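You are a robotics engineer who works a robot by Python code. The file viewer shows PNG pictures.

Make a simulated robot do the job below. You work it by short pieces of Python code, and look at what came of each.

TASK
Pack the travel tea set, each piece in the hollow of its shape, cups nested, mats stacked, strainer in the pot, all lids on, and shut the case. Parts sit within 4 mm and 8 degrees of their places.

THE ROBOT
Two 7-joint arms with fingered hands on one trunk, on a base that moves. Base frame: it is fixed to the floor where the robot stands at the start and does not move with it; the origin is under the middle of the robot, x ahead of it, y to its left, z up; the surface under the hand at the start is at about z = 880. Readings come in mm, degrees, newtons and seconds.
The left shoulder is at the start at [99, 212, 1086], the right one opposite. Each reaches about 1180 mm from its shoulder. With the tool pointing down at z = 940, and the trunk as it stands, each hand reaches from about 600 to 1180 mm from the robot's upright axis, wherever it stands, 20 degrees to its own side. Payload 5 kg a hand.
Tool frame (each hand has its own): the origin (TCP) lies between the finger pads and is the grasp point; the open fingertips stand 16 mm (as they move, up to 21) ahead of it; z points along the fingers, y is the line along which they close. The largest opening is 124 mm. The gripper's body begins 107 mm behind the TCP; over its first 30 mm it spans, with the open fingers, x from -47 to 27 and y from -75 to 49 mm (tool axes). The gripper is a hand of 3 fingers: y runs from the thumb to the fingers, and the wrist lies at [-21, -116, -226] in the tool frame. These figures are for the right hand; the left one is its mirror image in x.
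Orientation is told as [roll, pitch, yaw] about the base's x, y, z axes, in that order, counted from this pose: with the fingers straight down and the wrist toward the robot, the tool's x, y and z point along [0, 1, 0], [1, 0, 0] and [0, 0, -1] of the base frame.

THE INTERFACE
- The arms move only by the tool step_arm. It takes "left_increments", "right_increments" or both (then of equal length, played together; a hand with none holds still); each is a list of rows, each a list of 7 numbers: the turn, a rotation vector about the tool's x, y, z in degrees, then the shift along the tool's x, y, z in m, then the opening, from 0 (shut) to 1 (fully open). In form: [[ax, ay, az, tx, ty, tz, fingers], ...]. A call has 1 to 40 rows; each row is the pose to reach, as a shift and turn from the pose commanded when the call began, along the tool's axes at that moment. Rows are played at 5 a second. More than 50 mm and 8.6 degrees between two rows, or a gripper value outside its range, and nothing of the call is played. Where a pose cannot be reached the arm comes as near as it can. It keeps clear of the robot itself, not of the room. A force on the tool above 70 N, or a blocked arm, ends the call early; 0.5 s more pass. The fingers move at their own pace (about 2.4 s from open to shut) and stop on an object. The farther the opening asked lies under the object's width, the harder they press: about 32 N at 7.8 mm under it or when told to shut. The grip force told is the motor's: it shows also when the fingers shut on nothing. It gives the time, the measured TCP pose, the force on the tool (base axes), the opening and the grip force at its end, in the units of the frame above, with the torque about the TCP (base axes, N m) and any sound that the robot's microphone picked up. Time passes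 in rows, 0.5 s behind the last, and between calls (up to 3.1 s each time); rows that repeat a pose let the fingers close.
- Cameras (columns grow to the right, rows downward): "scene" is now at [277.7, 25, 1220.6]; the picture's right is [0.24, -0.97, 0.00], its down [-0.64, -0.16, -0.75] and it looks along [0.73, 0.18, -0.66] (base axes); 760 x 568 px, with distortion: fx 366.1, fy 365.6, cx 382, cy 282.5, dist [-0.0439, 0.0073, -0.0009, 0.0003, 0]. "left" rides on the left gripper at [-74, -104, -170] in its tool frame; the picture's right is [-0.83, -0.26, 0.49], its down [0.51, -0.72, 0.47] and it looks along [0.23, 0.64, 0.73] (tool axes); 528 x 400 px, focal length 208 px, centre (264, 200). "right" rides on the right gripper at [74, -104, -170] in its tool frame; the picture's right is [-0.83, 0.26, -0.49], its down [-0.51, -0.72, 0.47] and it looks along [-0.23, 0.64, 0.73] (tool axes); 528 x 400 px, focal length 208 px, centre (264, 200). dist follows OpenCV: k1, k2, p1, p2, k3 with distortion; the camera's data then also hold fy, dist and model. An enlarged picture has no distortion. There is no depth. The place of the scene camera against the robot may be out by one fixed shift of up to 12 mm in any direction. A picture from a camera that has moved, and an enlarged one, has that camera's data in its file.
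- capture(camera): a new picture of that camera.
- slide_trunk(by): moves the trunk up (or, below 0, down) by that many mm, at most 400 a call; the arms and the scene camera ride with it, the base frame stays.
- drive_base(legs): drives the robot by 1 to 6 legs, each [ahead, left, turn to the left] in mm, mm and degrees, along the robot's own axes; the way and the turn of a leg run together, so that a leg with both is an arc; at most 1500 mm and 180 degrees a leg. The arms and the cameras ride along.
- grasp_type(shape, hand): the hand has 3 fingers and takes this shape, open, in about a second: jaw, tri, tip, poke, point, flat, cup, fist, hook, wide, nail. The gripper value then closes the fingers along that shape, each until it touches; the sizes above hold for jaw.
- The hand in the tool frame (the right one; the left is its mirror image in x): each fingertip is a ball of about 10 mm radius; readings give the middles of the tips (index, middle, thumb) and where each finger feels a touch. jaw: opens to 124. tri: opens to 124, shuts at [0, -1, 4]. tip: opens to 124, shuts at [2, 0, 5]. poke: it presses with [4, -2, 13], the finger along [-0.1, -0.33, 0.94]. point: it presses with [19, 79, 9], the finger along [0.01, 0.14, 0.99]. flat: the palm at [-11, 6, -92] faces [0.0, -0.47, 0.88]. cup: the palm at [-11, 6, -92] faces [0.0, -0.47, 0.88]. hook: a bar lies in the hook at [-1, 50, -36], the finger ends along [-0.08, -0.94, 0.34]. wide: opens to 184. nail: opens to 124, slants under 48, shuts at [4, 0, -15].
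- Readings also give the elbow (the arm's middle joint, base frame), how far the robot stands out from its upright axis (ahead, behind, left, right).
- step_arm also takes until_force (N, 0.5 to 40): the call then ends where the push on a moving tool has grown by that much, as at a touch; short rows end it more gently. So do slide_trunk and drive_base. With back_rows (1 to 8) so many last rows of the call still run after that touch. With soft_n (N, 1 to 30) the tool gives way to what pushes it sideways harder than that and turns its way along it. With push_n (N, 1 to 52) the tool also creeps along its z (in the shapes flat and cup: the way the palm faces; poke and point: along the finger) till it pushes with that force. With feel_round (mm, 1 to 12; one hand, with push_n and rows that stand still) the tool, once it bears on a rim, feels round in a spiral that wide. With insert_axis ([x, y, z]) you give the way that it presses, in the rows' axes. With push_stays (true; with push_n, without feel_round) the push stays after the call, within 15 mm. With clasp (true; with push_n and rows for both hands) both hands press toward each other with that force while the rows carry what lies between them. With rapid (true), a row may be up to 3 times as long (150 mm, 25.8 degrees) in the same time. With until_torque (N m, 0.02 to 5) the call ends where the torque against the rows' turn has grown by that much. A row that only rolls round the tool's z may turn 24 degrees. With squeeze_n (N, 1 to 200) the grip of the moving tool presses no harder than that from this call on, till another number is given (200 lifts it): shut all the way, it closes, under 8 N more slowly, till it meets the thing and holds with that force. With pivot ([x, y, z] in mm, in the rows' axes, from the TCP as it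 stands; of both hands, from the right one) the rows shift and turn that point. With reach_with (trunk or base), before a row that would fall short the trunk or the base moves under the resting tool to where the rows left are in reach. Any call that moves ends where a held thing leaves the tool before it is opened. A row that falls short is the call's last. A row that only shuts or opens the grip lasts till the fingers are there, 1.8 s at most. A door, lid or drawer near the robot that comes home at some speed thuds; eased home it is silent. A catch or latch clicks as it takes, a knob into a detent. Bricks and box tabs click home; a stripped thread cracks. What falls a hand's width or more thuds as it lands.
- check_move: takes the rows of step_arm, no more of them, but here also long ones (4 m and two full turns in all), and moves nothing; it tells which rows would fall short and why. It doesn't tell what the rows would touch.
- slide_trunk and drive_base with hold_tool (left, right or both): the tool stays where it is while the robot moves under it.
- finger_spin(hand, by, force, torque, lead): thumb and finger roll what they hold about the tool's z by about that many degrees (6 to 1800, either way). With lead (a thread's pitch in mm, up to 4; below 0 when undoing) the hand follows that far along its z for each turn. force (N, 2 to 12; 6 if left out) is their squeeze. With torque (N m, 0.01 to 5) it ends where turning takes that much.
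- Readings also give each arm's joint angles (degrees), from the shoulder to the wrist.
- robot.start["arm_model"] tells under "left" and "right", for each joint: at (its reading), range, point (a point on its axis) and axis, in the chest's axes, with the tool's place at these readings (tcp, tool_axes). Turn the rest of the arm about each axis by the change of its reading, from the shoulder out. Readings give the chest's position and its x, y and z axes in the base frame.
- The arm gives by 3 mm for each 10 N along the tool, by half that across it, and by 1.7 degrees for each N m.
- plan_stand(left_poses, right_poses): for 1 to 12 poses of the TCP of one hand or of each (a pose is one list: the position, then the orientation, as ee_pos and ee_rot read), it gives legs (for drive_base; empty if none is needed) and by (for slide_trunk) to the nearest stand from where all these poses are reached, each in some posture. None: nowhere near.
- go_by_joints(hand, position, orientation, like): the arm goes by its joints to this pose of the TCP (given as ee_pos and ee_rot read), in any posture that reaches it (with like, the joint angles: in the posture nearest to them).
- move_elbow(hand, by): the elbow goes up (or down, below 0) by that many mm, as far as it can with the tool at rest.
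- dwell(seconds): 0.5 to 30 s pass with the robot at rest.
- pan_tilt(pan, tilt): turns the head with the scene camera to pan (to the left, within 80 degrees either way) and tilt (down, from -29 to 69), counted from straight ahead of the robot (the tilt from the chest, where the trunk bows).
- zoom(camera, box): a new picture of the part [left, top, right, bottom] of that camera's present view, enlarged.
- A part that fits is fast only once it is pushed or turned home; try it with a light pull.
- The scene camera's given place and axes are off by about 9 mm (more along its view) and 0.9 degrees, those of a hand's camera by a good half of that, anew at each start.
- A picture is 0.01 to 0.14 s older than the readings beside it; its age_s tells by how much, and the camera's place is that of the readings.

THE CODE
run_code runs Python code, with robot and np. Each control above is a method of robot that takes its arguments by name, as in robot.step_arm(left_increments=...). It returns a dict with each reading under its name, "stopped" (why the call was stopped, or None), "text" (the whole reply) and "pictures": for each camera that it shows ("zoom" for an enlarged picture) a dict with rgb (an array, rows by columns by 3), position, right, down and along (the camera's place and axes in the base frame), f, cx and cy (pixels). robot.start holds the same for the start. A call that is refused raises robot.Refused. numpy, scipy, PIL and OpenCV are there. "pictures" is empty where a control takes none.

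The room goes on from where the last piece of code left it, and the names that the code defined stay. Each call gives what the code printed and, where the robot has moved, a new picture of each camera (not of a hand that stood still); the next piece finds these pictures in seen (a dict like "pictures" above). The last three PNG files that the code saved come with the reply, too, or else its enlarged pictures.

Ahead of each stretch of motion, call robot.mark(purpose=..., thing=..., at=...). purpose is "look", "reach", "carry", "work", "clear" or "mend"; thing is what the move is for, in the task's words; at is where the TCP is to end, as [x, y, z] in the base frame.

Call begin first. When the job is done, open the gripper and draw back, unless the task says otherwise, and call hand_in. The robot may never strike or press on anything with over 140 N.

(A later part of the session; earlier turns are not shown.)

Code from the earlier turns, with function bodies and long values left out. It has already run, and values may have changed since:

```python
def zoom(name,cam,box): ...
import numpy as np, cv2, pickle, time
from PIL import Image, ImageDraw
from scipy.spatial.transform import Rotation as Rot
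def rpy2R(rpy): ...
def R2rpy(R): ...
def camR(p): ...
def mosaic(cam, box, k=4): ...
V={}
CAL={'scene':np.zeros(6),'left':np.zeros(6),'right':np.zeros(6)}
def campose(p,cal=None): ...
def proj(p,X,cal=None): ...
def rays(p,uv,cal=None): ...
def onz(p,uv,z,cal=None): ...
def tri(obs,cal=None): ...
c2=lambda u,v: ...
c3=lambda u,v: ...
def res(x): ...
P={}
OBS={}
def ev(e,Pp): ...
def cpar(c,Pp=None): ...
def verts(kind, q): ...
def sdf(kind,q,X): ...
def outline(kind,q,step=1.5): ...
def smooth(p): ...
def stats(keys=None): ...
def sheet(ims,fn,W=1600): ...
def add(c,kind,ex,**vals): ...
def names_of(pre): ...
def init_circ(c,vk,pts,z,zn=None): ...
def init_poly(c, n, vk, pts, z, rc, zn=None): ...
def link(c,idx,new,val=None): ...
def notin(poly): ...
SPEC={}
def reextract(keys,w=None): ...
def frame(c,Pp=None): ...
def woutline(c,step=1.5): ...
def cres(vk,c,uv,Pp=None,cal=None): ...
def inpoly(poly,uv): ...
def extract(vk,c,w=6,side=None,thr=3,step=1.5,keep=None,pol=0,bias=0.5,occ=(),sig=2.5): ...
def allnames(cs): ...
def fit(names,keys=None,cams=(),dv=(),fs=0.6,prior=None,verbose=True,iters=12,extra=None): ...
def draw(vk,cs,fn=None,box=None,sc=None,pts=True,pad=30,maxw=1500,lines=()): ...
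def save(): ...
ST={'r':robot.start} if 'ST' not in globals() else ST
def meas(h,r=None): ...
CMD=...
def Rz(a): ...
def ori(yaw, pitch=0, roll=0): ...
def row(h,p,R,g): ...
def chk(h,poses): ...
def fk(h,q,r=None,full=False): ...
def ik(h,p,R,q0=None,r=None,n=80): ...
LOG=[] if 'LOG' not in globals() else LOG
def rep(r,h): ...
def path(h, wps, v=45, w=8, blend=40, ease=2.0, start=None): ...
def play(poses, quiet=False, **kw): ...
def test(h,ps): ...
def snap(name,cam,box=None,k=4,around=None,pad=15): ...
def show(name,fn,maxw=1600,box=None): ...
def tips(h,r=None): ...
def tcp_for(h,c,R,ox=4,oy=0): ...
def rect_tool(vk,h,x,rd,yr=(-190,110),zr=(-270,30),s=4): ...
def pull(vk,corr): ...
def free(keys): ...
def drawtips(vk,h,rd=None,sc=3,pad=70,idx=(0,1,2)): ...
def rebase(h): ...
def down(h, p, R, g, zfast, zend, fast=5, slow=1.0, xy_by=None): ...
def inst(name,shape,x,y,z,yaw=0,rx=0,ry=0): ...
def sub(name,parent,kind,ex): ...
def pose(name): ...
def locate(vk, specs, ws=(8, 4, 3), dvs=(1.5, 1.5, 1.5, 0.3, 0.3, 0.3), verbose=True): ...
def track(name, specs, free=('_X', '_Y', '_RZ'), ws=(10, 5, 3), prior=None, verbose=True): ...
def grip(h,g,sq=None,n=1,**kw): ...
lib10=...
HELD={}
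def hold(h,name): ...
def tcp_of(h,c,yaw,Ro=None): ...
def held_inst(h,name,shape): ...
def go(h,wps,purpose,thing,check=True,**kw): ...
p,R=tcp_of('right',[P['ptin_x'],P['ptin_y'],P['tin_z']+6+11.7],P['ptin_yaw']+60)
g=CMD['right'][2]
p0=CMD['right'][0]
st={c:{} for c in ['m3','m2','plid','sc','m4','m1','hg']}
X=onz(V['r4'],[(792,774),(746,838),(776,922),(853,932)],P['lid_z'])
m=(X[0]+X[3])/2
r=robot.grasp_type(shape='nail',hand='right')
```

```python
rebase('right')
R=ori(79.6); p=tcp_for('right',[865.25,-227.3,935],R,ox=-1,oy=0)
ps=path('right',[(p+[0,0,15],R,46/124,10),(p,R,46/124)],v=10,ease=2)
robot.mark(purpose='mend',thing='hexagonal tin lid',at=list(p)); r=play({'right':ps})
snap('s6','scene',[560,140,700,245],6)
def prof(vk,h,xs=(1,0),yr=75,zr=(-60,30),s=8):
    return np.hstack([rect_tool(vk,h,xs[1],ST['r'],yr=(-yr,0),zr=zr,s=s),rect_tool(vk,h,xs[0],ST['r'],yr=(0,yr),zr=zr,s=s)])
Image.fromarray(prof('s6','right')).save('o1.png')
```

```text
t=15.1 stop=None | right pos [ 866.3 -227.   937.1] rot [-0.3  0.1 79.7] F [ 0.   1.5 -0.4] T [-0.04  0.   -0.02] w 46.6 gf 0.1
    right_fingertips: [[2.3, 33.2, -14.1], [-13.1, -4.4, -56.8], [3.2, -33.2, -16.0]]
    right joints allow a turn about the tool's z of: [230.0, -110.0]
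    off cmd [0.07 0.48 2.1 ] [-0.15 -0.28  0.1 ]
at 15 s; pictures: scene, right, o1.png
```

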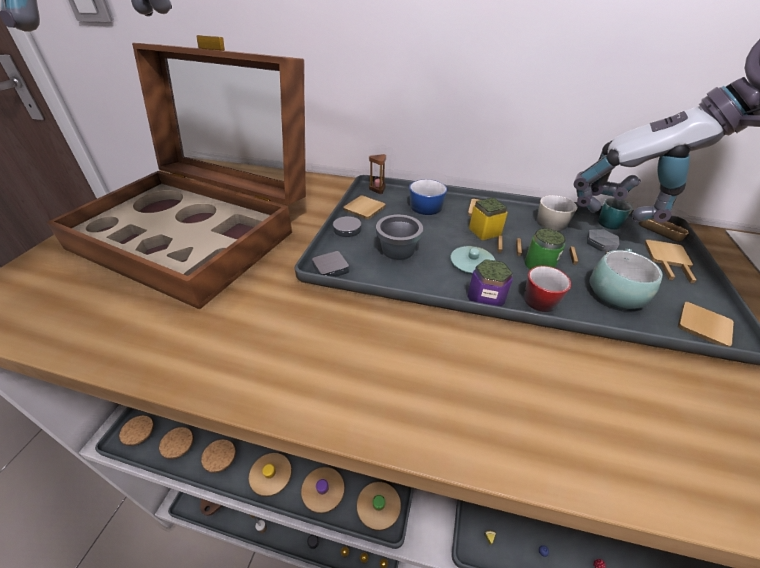

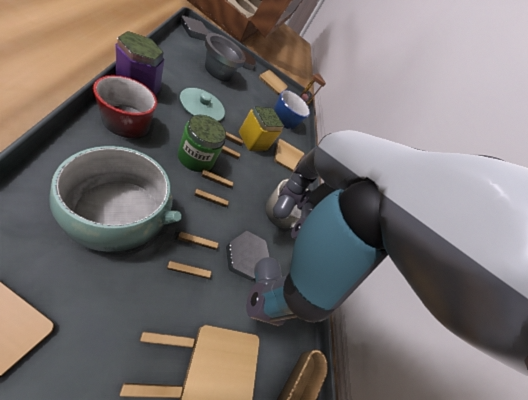

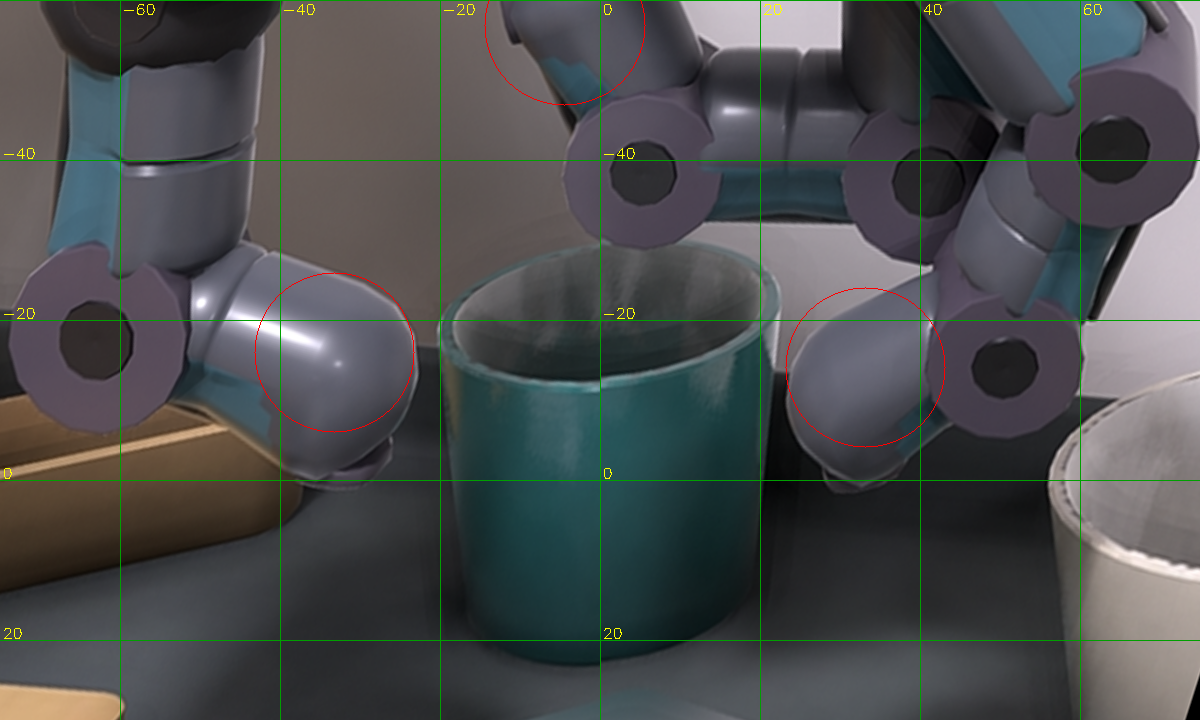

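```python
snap('r6','right',[40,30,350,400],4)
V['r6']['mask']=[[(1240,400),(1000,560),(920,690),(960,790),(1000,800),(960,900),(850,900),(820,1080),(830,1170),(1100,1180),(1240,1100)]]
st={c:{} for c in ['m3','m2','plid','m1','hg','hl3']}; st.update({c:dict(pol=-1) for c in ['redi','bluei']})
locate('r6',st)
def true_tcp(vk,h):
    # TCP pose that the picture implies
    p=V[vk]; d=p['dv'].copy(); R1,t1=campose(p); p['dv']=np.zeros(6); R0_,t0=campose(p); p['dv']=d
    pm,Rm=meas(h,p['rd']); D=R1@R0_.T
    return t1+D@(pm-t0),D@Rm
pt,Rt=true_tcp('r6','right'); print(pt,R2rpy(Rt),meas('right')[0]); print('lid in tool',Rt.T@(pose('hl3')[:3]-pt))
draw('r6',['hl3','m3','m2','plid','redi'],'o1.png',box=[0,0,1240,1480],sc=1);
```

```text
dv r6 [-0.86  0.95 -0.38 -0.2   0.   -0.02] ('r6', 'm3') 95 med -0.07 mad 0.08 | ('r6', 'm2') 98 med 0.17 mad 0.17 | ('r6', 'plid') 130 med -0.01 mad 0.14 | ('r6', 'm1') 148 med 0.09 mad 0.13 | ('r6', 'hg') 69 med -0.08 mad 0.14 | ('r6', 'hl3') 79 med -0.08 mad 0.28 | ('r6', 'redi') 89 med 0.01 mad 0.13 | ('r6', 'bluei') 111 med 0.61 mad 0.61 | 
[ 866.   -228.71  936.3 ] [-0.37  0.27 79.62] [ 866.3 -227.   937.1]
lid in tool [ 1.23  1.42 38.78]
at 15 s; pictures: o1.png
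```

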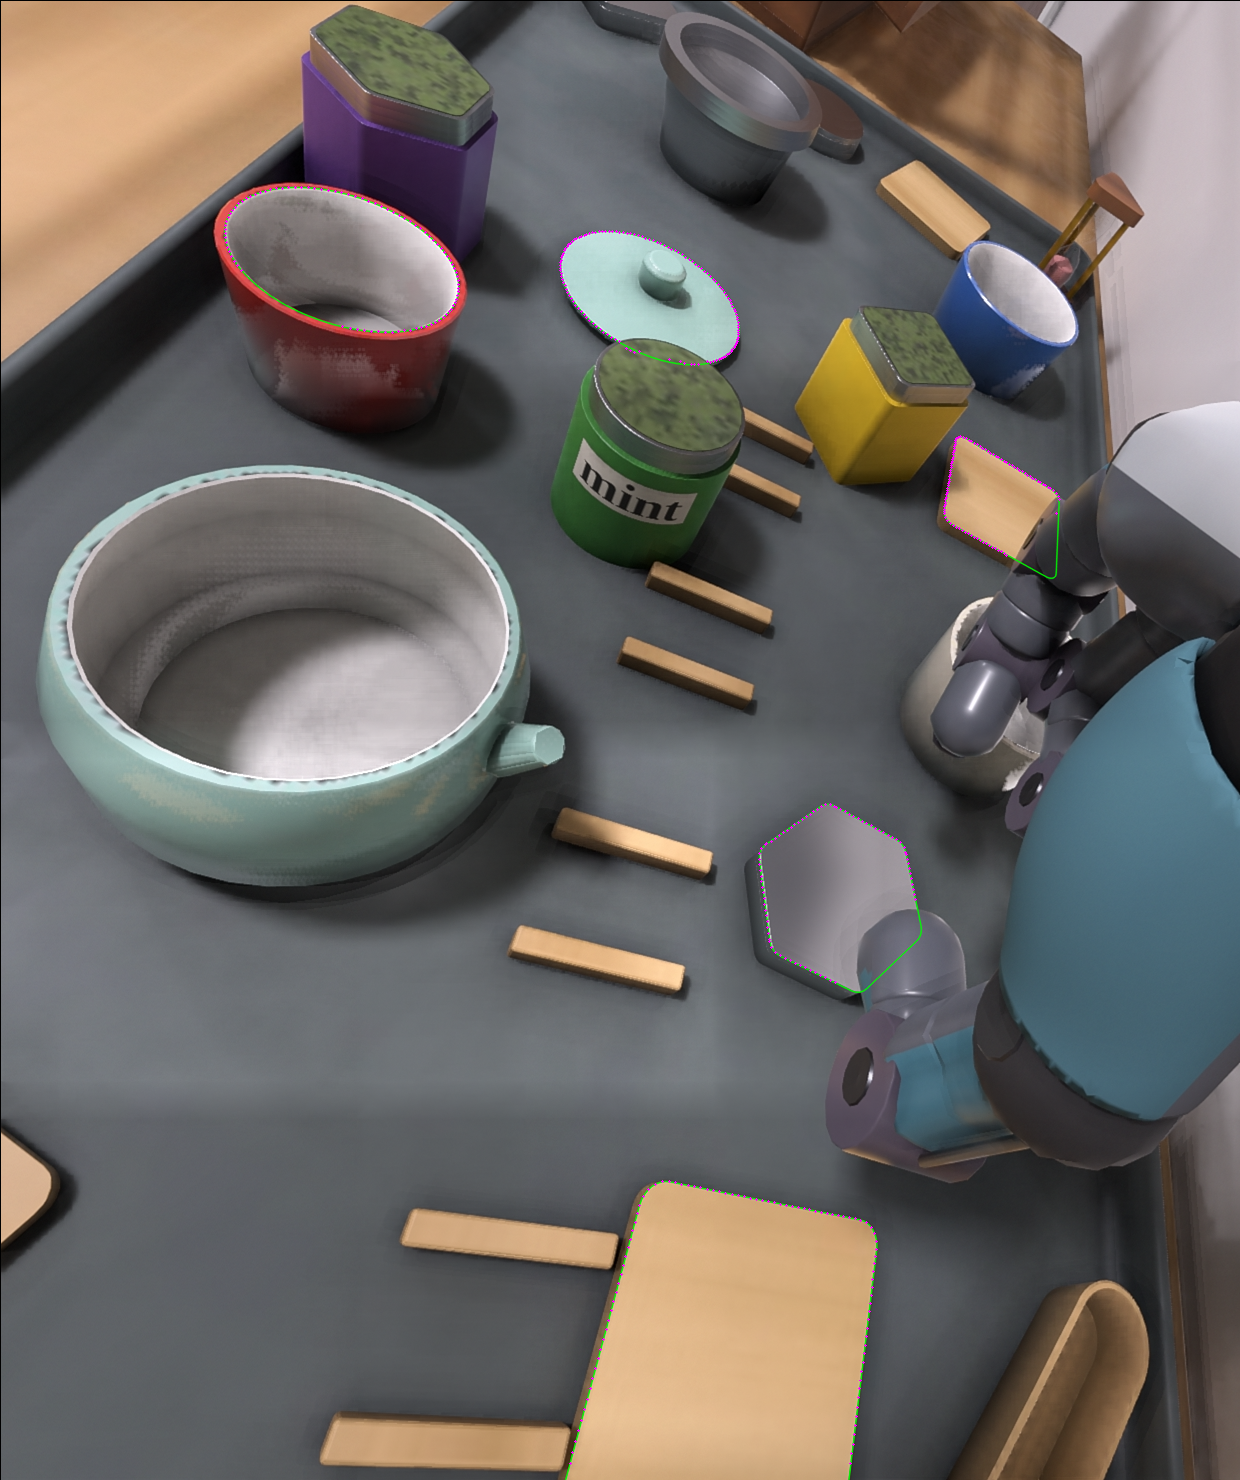

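```python
DVS=np.array([.6,.6,.6,.1,.1,.1])
# the pot rim is noisy in some views: keep only good ones
for k in [('s2','poti'),('s4','poti'),('r4','poti'),('s2','teali')]: OBS.pop(k,None); SPEC.pop(k,None)
GPRIOR={'mat_z':(891.8,0.4),'hl3_Z-lid_z':(0,0.05),'hl3_RX':(0,.01),'hl3_RY':(0,.01),'hl2_Z-lid_z':(0,0.05),'hl2_RX':(0,.01),'hl2_RY':(0,.01)}
DVV=['r0','l0','r1','r2','r4','r6','s2','s4']
for v in ('s2','s4'): V[v]['dvs']=np.array([.4,.4,.4,.05,.05,.05])
fit(free(OBS),cams=('scene','left','right'),dv=DVV,prior=GPRIOR,verbose=2)
pt,Rt=true_tcp('r6','right'); print(pt,R2rpy(Rt),meas('right')[0]); print('lid in tool',Rt.T@(pose('hl3')[:3]-pt),pose('hl3'))
for v in ['r1','r2','r4','r6']: print(v,true_tcp(v,'right')[0]-meas('right',V[v]['rd'])[0], V[v]['position']-(meas('right',V[v]['rd'])[0]+meas('right',V[v]['rd'])[1]@[74,-104,-170]))
```

```text
scene [ 10.91 -10.85  -0.73  -0.03   0.68  -0.7 ] [1.45 0.65 1.38 0.02 0.12 0.1 ]
left [ 2.28 -1.94  0.29 -0.29 -0.36  0.13] [1.49 0.97 1.41 0.12 0.12 0.14]
right [-0.5  -0.39  6.81 -0.21  0.2   0.55] [0.82 0.66 0.91 0.09 0.09 0.12]
dv r0 [ 0.23  0.13 -0.52  0.04  0.08 -0.02]
dv l0 [ 0.09 -0.08  0.01 -0.03 -0.04  0.01]
dv r1 [-0.21 -0.54  0.44  0.09 -0.05  0.04]
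dv r2 [ 0.22  0.45  0.41  0.01 -0.01 -0.  ]
dv r4 [ 0.5  -0.27 -0.19 -0.07 -0.    0.03]
dv r6 [-0.76  0.22  0.12 -0.09 -0.    0.01]
dv s2 [ 0.02  0.05 -0.01 -0.01 -0.   -0.01]
dv s4 [-0.03 -0.02 -0.03  0.01 -0.01  0.01]
[ 865.85 -227.48  936.42] [-0.32  0.17 79.65] [ 866.3 -227.   937.1]
lid in tool [ 2.06  0.56 38.54] [ 864.11 -226.72  897.87    0.     -0.     79.58]
r1 [-0.1   1.05 -0.18] [-0.61 -0.59 -0.07]
r2 [ 0.41 -0.25 -0.41] [-0.34  1.83  0.36]
r4 [ 0.29 -0.14  0.42] [ 0.22 -0.89 -0.19]
r6 [-0.45 -0.48 -0.68] [ 0.02  0.04 -0.79]
at 15 s; pictures: none, as the robot has not moved
```

```python
lib11 = r'''
MNT={'left':[],'right':[]} if 'MNT' not in globals() else MNT
def note(r):
    ST['r']=r; d={a:b for a,b in r.items() if a!='pictures'}; LOG.append(d)
    for h in ('left','right'):
        if h in r['pictures']:
            p,R=meas(h,r); c=r['pictures'][h]; MNT[h].append((R.T@camR(c),R.T@(np.array(c['position'])-p)))
def mount(h):
    return Rot.from_matrix([a for a,b in MNT[h]]).mean().as_matrix(),np.mean([b for a,b in MNT[h]],0)
def true_tcp(vk,h=None):
    p=V[vk]; h=p['cam']; R1,t1=campose(p); c=CAL[h]; Rm,tm=mount(h)
    Rc=Rm@Rot.from_rotvec(np.radians(c[3:])).as_matrix(); tc=tm+Rm@c[:3]
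    R=R1@Rc.T; return t1-R@tc,R
def play(poses,quiet=False,**kw):
    n=max(len(v) for v in poses.values()); assert n<=40,n
    args={h+'_increments':[row(h,*a) for a in v+[v[-1]]*(n-len(v))] for h,v in poses.items()}
    r=robot.step_arm(**args,**kw); note(r)
    for h,v in poses.items():
        CMD[h]=[np.array(v[-1][0],float),v[-1][1],v[-1][2]]
        if r['stopped'] or 'push_n' in kw or 'soft_n' in kw:
            p,R=meas(h)
            if r['stopped'] and "row's line" in r['stopped']:
                L=np.array([a[0] for a in v]); i=np.argmin(np.linalg.norm(L-p,axis=1)); j=max(i-1,0) if i==len(L)-1 or i>0 else 1
                d=L[i]-L[min(j,len(L)-1)]; d=d/max(np.linalg.norm(d),1e-9); CMD[h]=[L[i]+d*((p-L[i])@d),v[i][1],v[i][2]]
            else:
                CMD[h][0]=p
                if r['stopped']: CMD[h][1]=R
        if not quiet:
            rep(r,h); p,R=meas(h); print('    off cmd',p-CMD[h][0],Rot.from_matrix(R@CMD[h][1].T).as_rotvec(degrees=True))
    return r
def shape(h,s):
    r=robot.grasp_type(shape=s,hand=h); note(r); CMD[h][2]=1; rep(r,h); return r
'''
open('lib11.py','w').write(lib11); exec(lib11)
for vk in ['r0','l0','r1','r2','r3','r4','r6']:
    c=V[vk]; rd=c.get('rd') or robot.start; p,R=meas(c['cam'],rd); MNT[c['cam']].append((R.T@camR(c),R.T@(np.array(c['position'])-p)))
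print(mount('right'),mount('left'))
R=CMD['right'][1]; p0=CMD['right'][0].copy()
go('right',[(p0+[0,0,18],R,70/124)],'mend','hexagonal tin lid',v=15,check=False)
shape('right','tip')
p=p0+R@[0.5,0.5,0]+[0,0,-10]
ps=path('right',[(p,R,56/124)],v=5,ease=2); r=play({'right':ps})
snap('s7','scene',[560,140,700,260],6); Image.fromarray(prof('s7','right')).save('o1.png')
```

```text
(array([[-0.83, -0.51, -0.23],
       [ 0.26, -0.72,  0.64],
       [-0.49,  0.47,  0.73]]), array([  74.11, -103.98, -169.74])) (array([[-0.83,  0.51,  0.23],
       [-0.26, -0.72,  0.64],
       [ 0.49,  0.47,  0.73]]), array([ -73.62, -102.43, -171.18]))
t=16.4 stop=None | right pos [ 865.  -225.8  953.6] rot [-0.2  0.1 79.7] F [-0.8 -0.2  0.4] T [-0.02  0.01 -0.03] w 70.6 gf 0.1
    right_fingertips: [[-0.4, 44.4, 3.2], [-13.1, -4.4, -56.8], [0.6, -45.8, 2.0]]
    right joints allow a turn about the tool's z of: [230.0, -110.0]
    off cmd [-1.23  1.68  0.6 ] [-0.13 -0.18  0.1 ]
t=17.3 stop=None | right pos [ 865.  -225.7  953.5] rot [-0.2  0.1 79.7] F [ 0.2 -1.3 -0.9] T [ 0.03  0.01 -0.01] w 119.2 gf 0.0
    right_fingertips: [[-0.3, 70.9, 2.3], [-13.1, -4.4, -56.8], [0.7, -71.6, 2.8]]
t=19.4 stop=None | right pos [ 865.8 -225.7  926.7] rot [-0.2  0.1 79.7] F [0.4 0.  0. ] T [-0.02 -0.01  0.03] w 55.0 gf 0.1
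    right_fingertips: [[-0.4, 37.1, 5.4], [-13.1, -4.4, -56.8], [-0.2, -37.7, 3.1]]
    right joints allow a turn about the tool's z of: [230.0, -110.0]
    off cmd [-0.03  1.2   1.7 ] [-0.13 -0.18  0.1 ]
at 19 s; pictures: scene, right, o1.png
```

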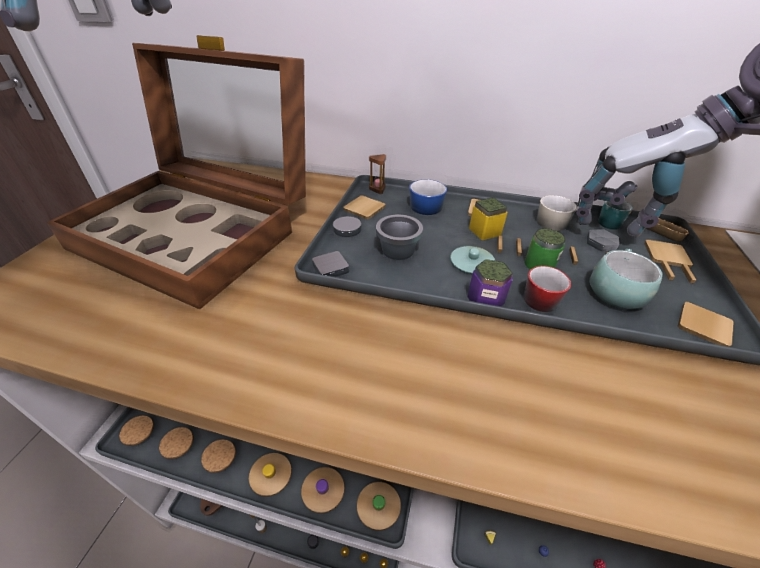

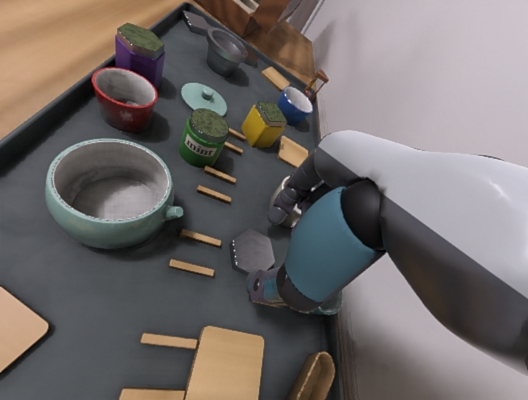

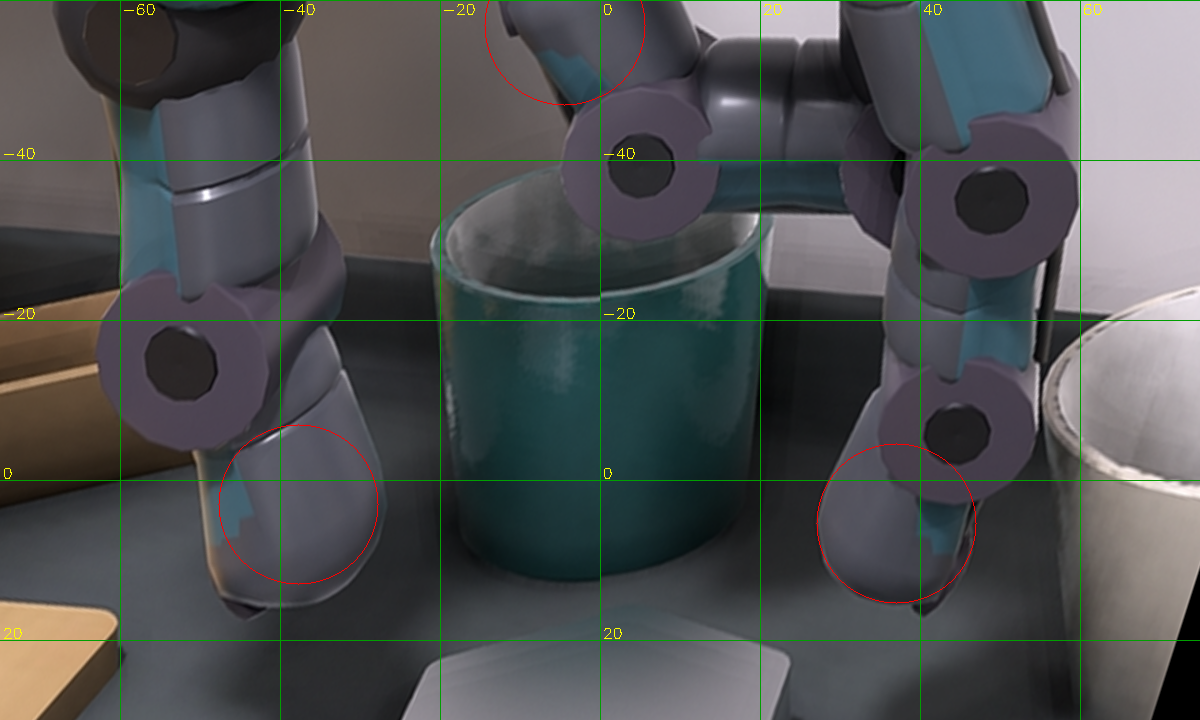

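```python
R=ori(79.6,1.5); c=pose('hl3')[:3]
p=np.r_[c[:2],902]-R@[-0.3,-0.3,0]; p[1]-=0.6   # the arm has been standing about 1 mm left of its aim
ps=down('right',p,R,56/124,905,898,slow=0.7)
robot.mark(purpose='mend',thing='hexagonal tin lid',at=list(p)); r=play({'right':ps},until_force=4)
```

```text
t=22.8 stop=stopped in row 14 (right hand): the force on the tool changed by as much as was asked; the commanded pose now lies on the row's line, as far along as the tool got | right pos [ 863.2 -225.8  904.1] rot [ 0.  -1.4 79.8] F [ 0.4 -0.2  2.5] T [-0.04  0.01  0.02] w 55.3 gf 0.0
    right_fingertips: [[-0.4, 37.1, 5.4], [-13.1, -4.4, -56.8], [-0.4, -39.3, 4.3]]
    right_touch: [-, -, [4.6, -43.6, 16.1]]
    right joints allow a turn about the tool's z of: [220.0, -110.0]
    stopped in row 14 (right hand): the force on the tool changed by as much as was asked; the commanded pose now lies on the row's line, as far along as the tool got
    off cmd [-0.67  1.17  0.  ] [-0.1   0.02  0.2 ]
at 23 s; pictures: scene, right
```

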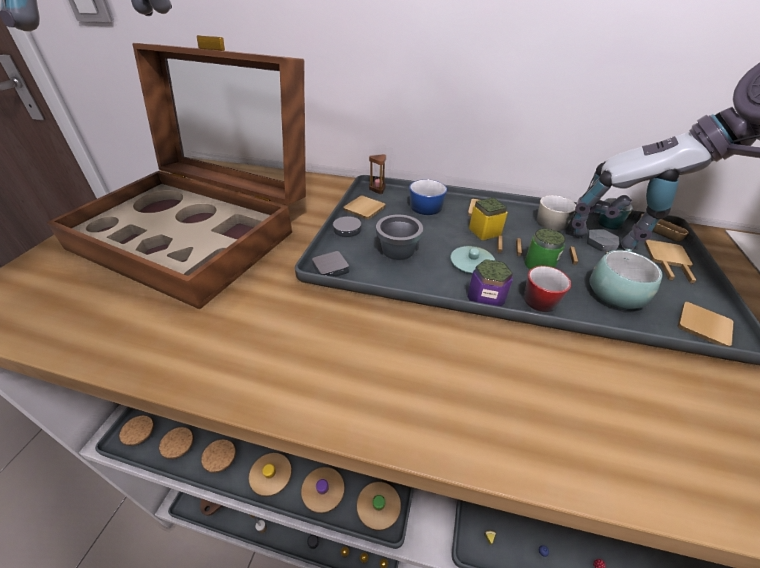

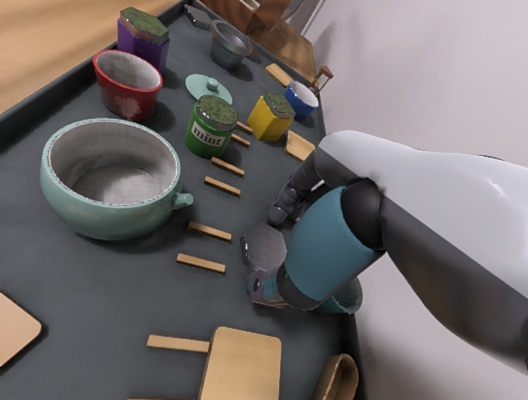

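```python
R=ori(79.6,0.3); p=CMD['right'][0]+[0,0,-1.6]
robot.mark(purpose='mend',thing='hexagonal tin lid',at=list(p))
r=play({'right':[(p,R,56/124),(p,R,0.0),(p,R,0.0)]},squeeze_n=5)
snap('s8','scene',[570,190,670,265],6); snap('r8','right',[220,200,320,300],6)
Image.fromarray(prof('s8','right',yr=55,zr=(-25,25),s=14)).save('o1.png'); show('r8','o2.png')
```

```text
t=24.7 stop=None | right pos [ 863.1 -225.7  902.6] rot [ 0.1 -0.6 79.6] F [0.4 1.1 1.3] T [0.04 0.02 0.  ] w 40.6 gf 5.4
    left_mean force: [0.1, -0.2, 0.04]
    right_mean force: [-0.04, 0.44, 2.75]
    right_fingertips: [[0.5, 30.3, 4.7], [-12.9, -3.3, -65.7], [0.3, -32.7, 4.3]]
    right_touch: [[2.0, 24.6, 7.9], -, [1.1, -25.6, 6.0]]
    right joints allow a turn about the tool's z of: [220.0, -110.0]
    off cmd [-0.77  1.27  0.1 ] [0.31 0.04 0.  ]
o2.png scale 1
at 25 s; pictures: scene, right, o1.png, o2.png
```

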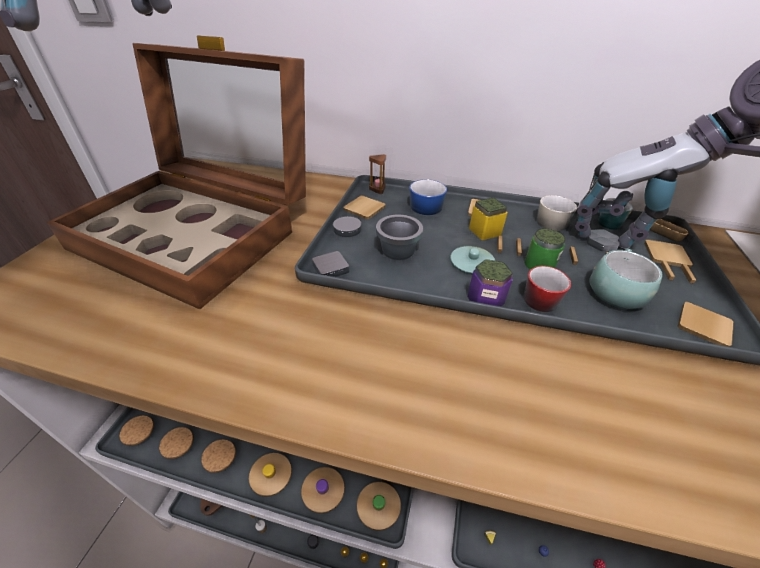

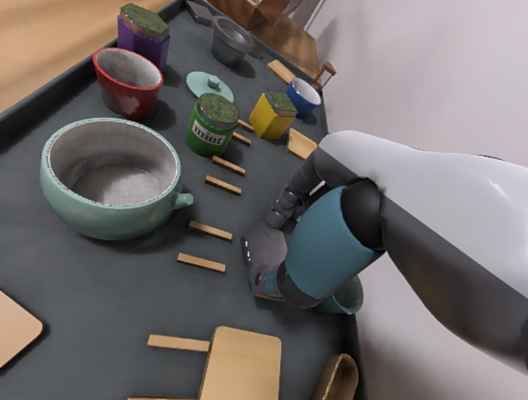

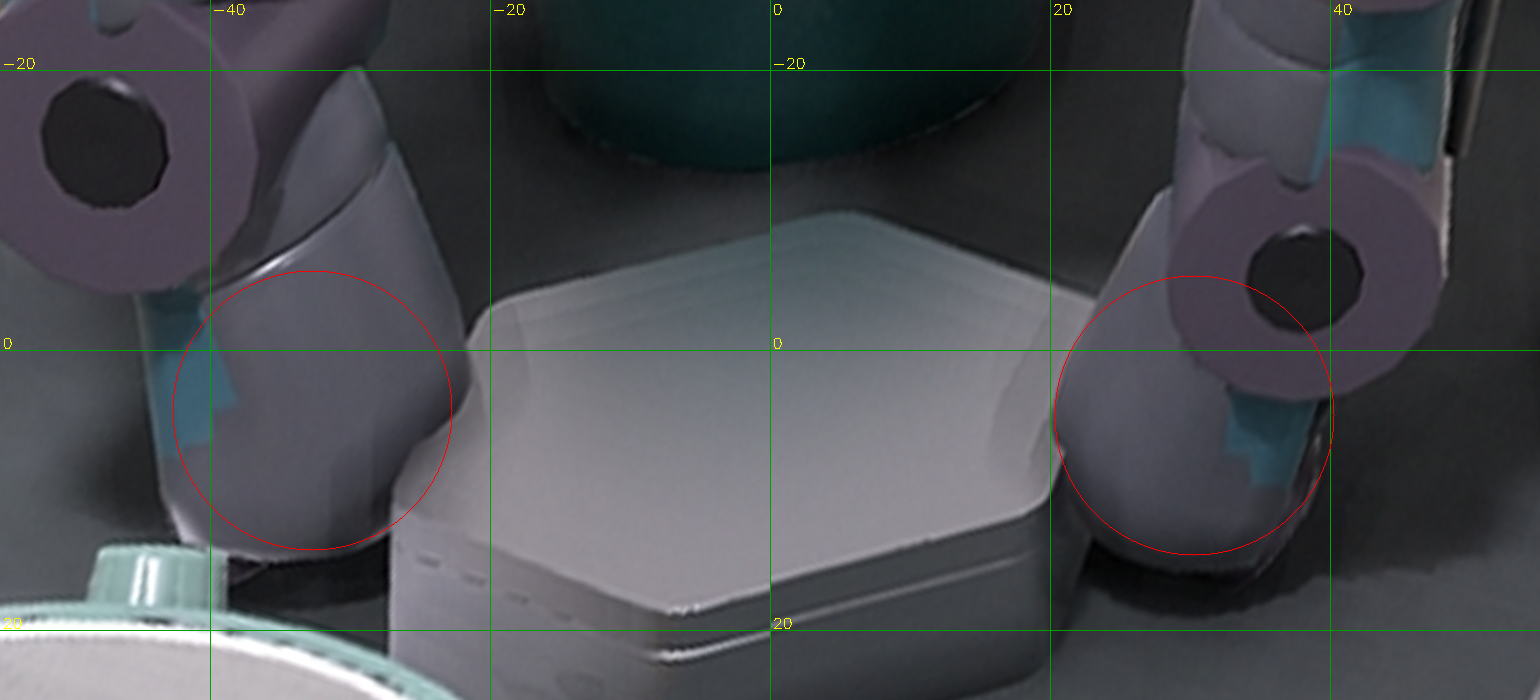

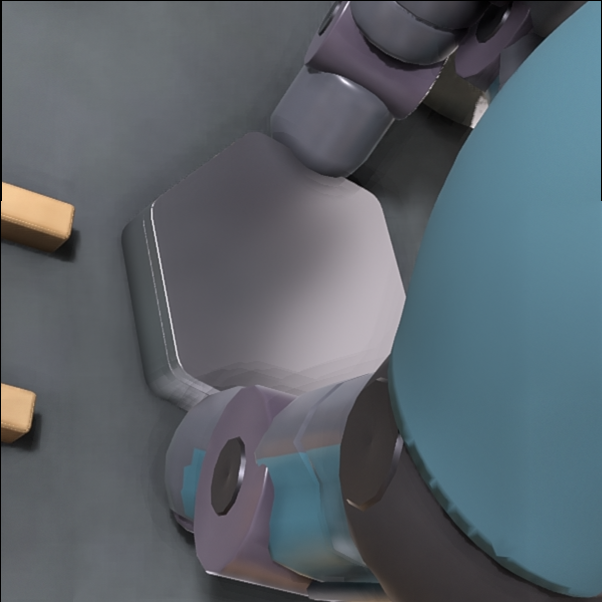

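```python
hold('right','hl3'); print(HELD['right'][1])
p0,R,g=CMD['right']
robot.mark(purpose='carry',thing='hexagonal tin lid',at=list(p0+[0,0,13]))
r=play({'right':[(p0+[0,0,z],R,g) for z in (3,8,13)]})
snap('s9','scene',[570,190,670,265],6); snap('r9','right',[220,200,320,300],6)
Image.fromarray(prof('s9','right',yr=55,zr=(-25,25),s=14)).save('o1.png'); sheet([V['r8']['rgb'],V['r9']['rgb']],'o2.png')
```

```text
[-1.19 -0.87  4.72]
t=25.7 stop=None | right pos [ 863.5 -227.   912.6] rot [ 0.  -0.5 79.6] F [0.4 0.6 0.4] T [ 0.   -0.03 -0.01] w 40.7 gf 4.8
    right_fingertips: [[0.5, 30.3, 4.7], [-12.3, -3.9, -68.5], [0.3, -32.7, 4.3]]
    right_touch: [[1.1, 21.7, 4.4], -, [-0.6, -23.7, 4.3]]
    right joints allow a turn about the tool's z of: [230.0, -110.0]
    off cmd [-0.37 -0.03 -2.9 ] [ 0.2  -0.04  0.  ]
at 26 s; pictures: scene, right, o1.png, o2.png
```

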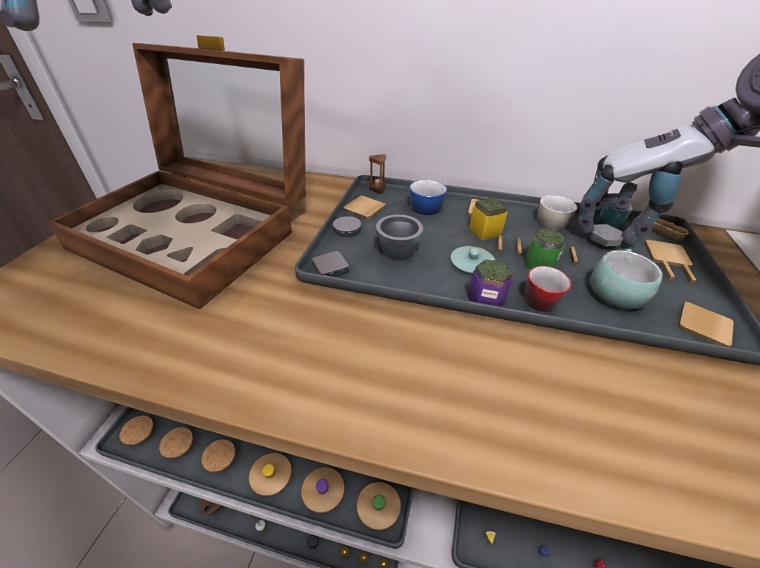

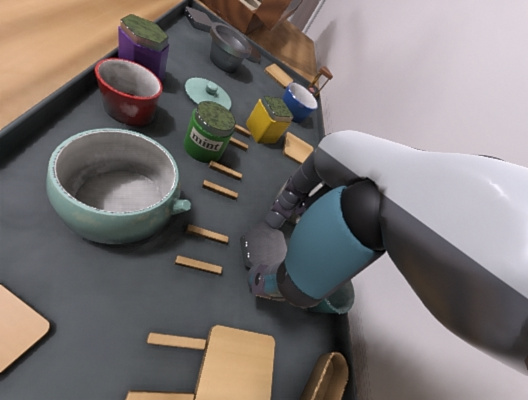

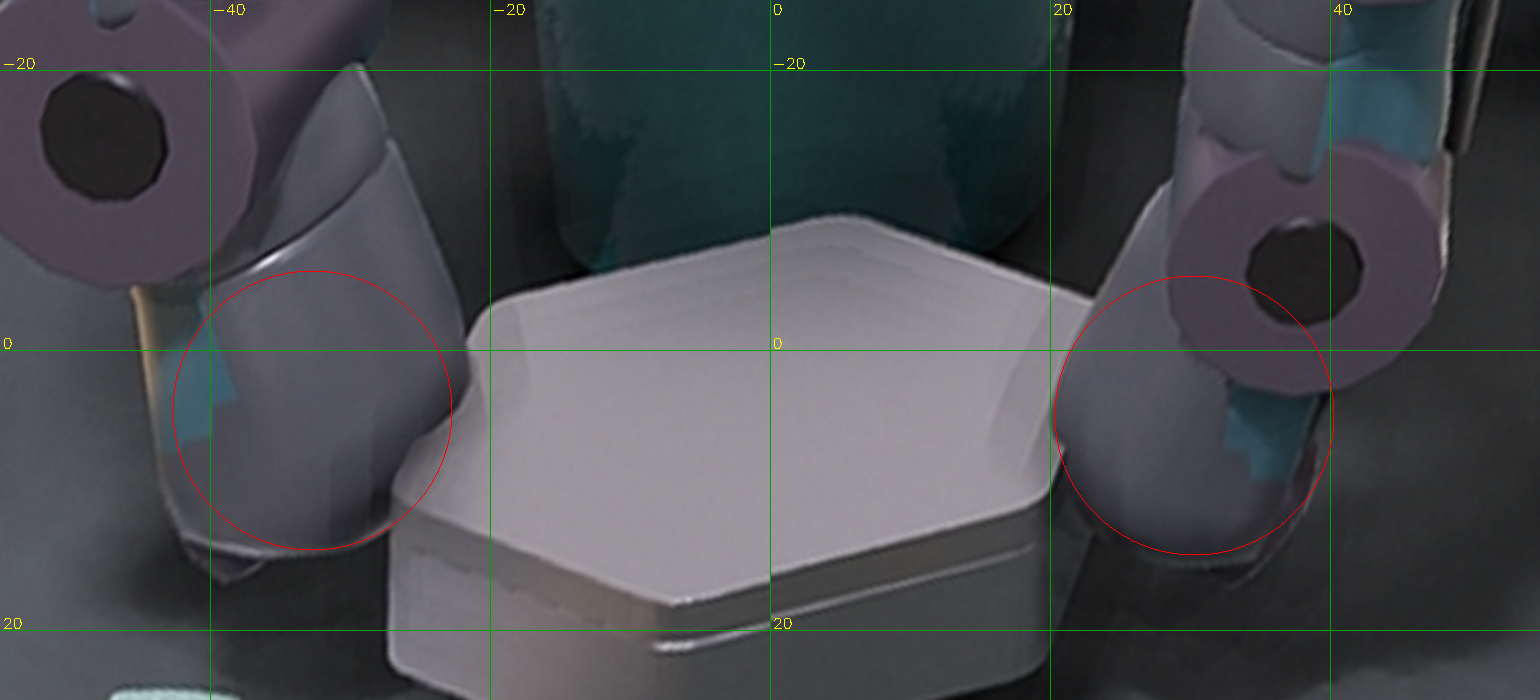

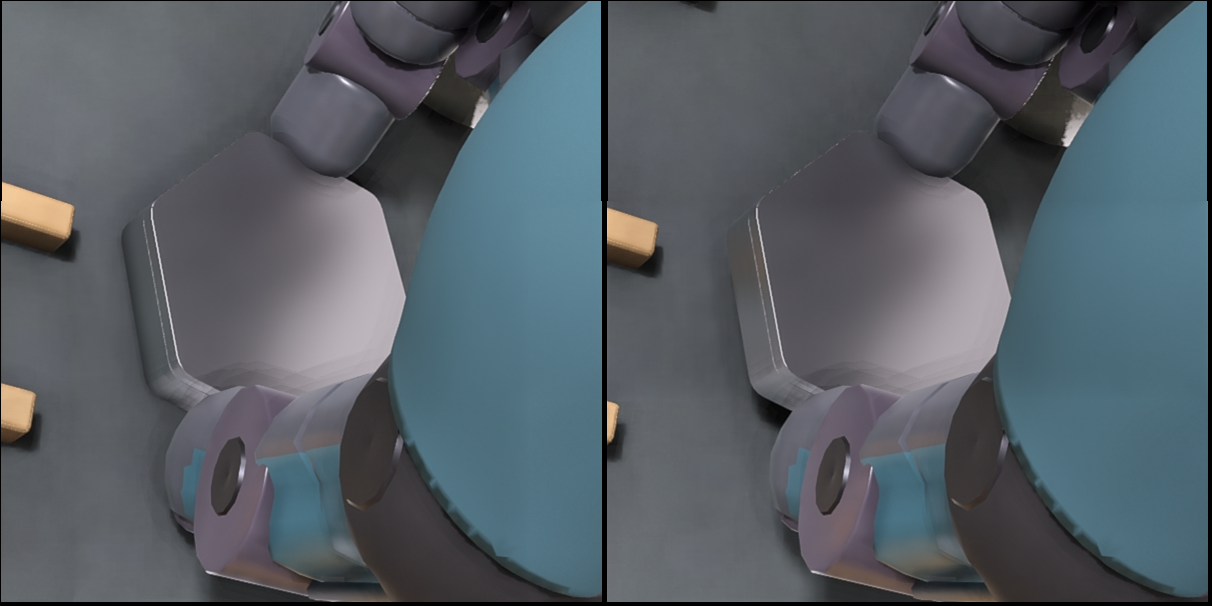

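```python
p,R=tcp_of('right',[P['ptin_x'],P['ptin_y'],P['tin_z']+6+11.7],P['ptin_yaw']+60); g=CMD['right'][2]
p0=CMD['right'][0]
r=go('right',[(np.r_[p0[:2],980],CMD['right'][1],g,35),(np.r_[p[:2],980],R,g,20),(p,R,g)],'carry','hexagonal tin lid',v=35,ease=3)
```

```text
13 rows: every row is in reach
t=28.7 stop=None | right pos [671.5 -38.9 959.2] rot [ 0.1 -0.6 58.7] F [ 0.  -0.2 -0.3] T [-0.02  0.01 -0.04] w 40.7 gf 4.8
    right_fingertips: [[0.8, 28.5, 5.6], [-12.3, -3.9, -68.5], [0.3, -32.7, 4.3]]
    right_touch: [[1.6, 22.4, 4.3], -, [0.0, -24.7, 4.3]]
    right joints allow a turn about the tool's z of: [170.0, -180.0]
    off cmd [-0.25 -0.01 -1.  ] [-0.   -0.   -0.04]
at 29 s; pictures: scene, right
```

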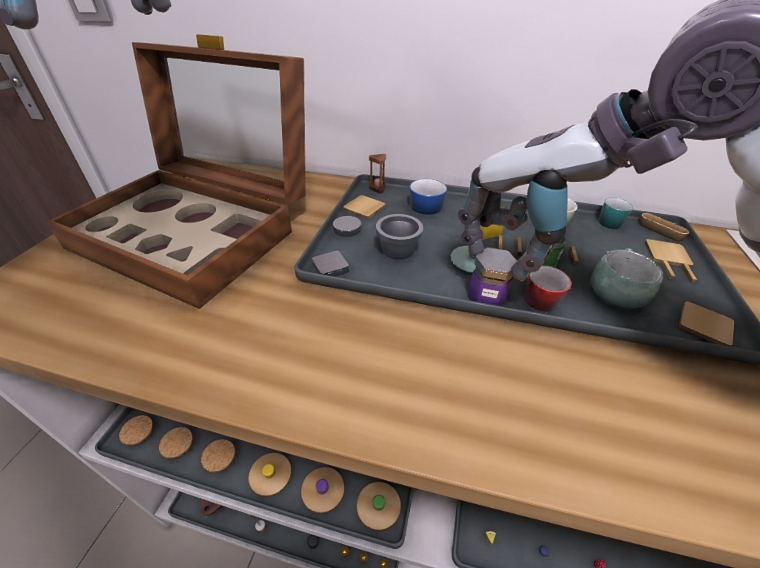

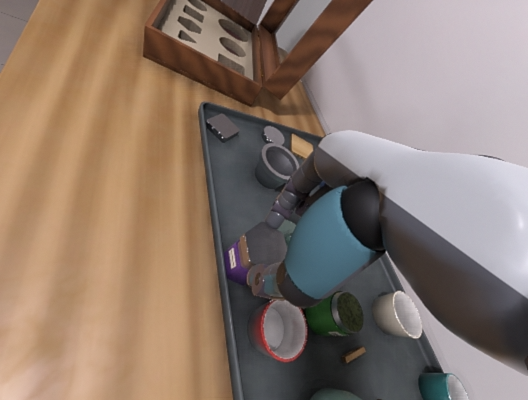

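```python
snap('r10','right',[140,0,440,380],4); snap('s10','scene',[300,190,600,320],6)
new={}
for v in ['r1','r4','r6']:
    for c in ['ptin','gtin','ytin']: new[(v,c)]=dict(side='far',w=3)
for v in 'slr': new[(v+'0','ytin')]=dict(side='far',w=3)
SPEC.update(new)
for it in range(2):
    reextract(new,3); fit(['ptin_x','ptin_y','ptin_a','ptin_yaw','gtin_x','gtin_y','gtin_r','ytin_x','ytin_y','ytin_a','ytin_yaw','tin_z'],[k for k in OBS if k[1] in('ptin','gtin','ytin')],verbose=it==1)
stats([k for k in OBS if k[1] in('ptin','gtin','ytin')])
held_inst('right','hl4','hlid')
draw('r10',['hl4','ptin','redi','str','slid','Hh','Hp','Hm','Hcup','Cin','grey','gtin'],'o1.png',box=[0,0,1200,1520],sc=1,pts=False)
draw('s10',['hl4','ptin','redi','str','slid','rlid','m1'],'o2.png',box=[0,0,1800,780],sc=1,pts=False);
```

```text
ptin_x=672.33(0.03)  ptin_y=-40.14(0.05)  ptin_a=20.70(0.04)  ptin_yaw=-1.16(0.24)  gtin_x=774.05(0.05)  gtin_y=-119.06(0.06)  gtin_r=21.15(0.05)  ytin_x=845.41(0.08)  ytin_y=-33.15(0.07)  ytin_a=19.16(0.07)  ytin_yaw=37.95(0.29)  tin_z=937.80(0.05)
('s0', 'gtin') 40 med 0.07 mad 0.22 | ('r0', 'gtin') 43 med 0.25 mad 0.26 | ('s0', 'ytin') 47 med 0.15 mad 0.44 | ('l0', 'ytin') 47 med 0.11 mad 0.55 | ('r0', 'ytin') 47 med -0.16 mad 0.29 | ('s0', 'ptin') 45 med -0.25 mad 0.27 | ('r0', 'ptin') 59 med -0.01 mad 0.12 | ('r1', 'ptin') 44 med 0.28 mad 0.29 | ('r1', 'gtin') 41 med 0.06 mad 0.34 | ('r1', 'ytin') 45 med -0.11 mad 0.29 | ('r4', 'ptin') 43 med 0.02 mad 0.12 | ('r4', 'gtin') 33 med -0.39 mad 0.41 | ('r4', 'ytin') 40 med -0.69 mad 0.69 | ('r6', 'ptin') 39 med -0.05 mad 0.18 | ('r6', 'gtin') 43 med -0.08 mad 0.24 | ('r6', 'ytin') 48 med -0.18 mad 0.40 |
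at 29 s; pictures: o1.png, o2.png
```

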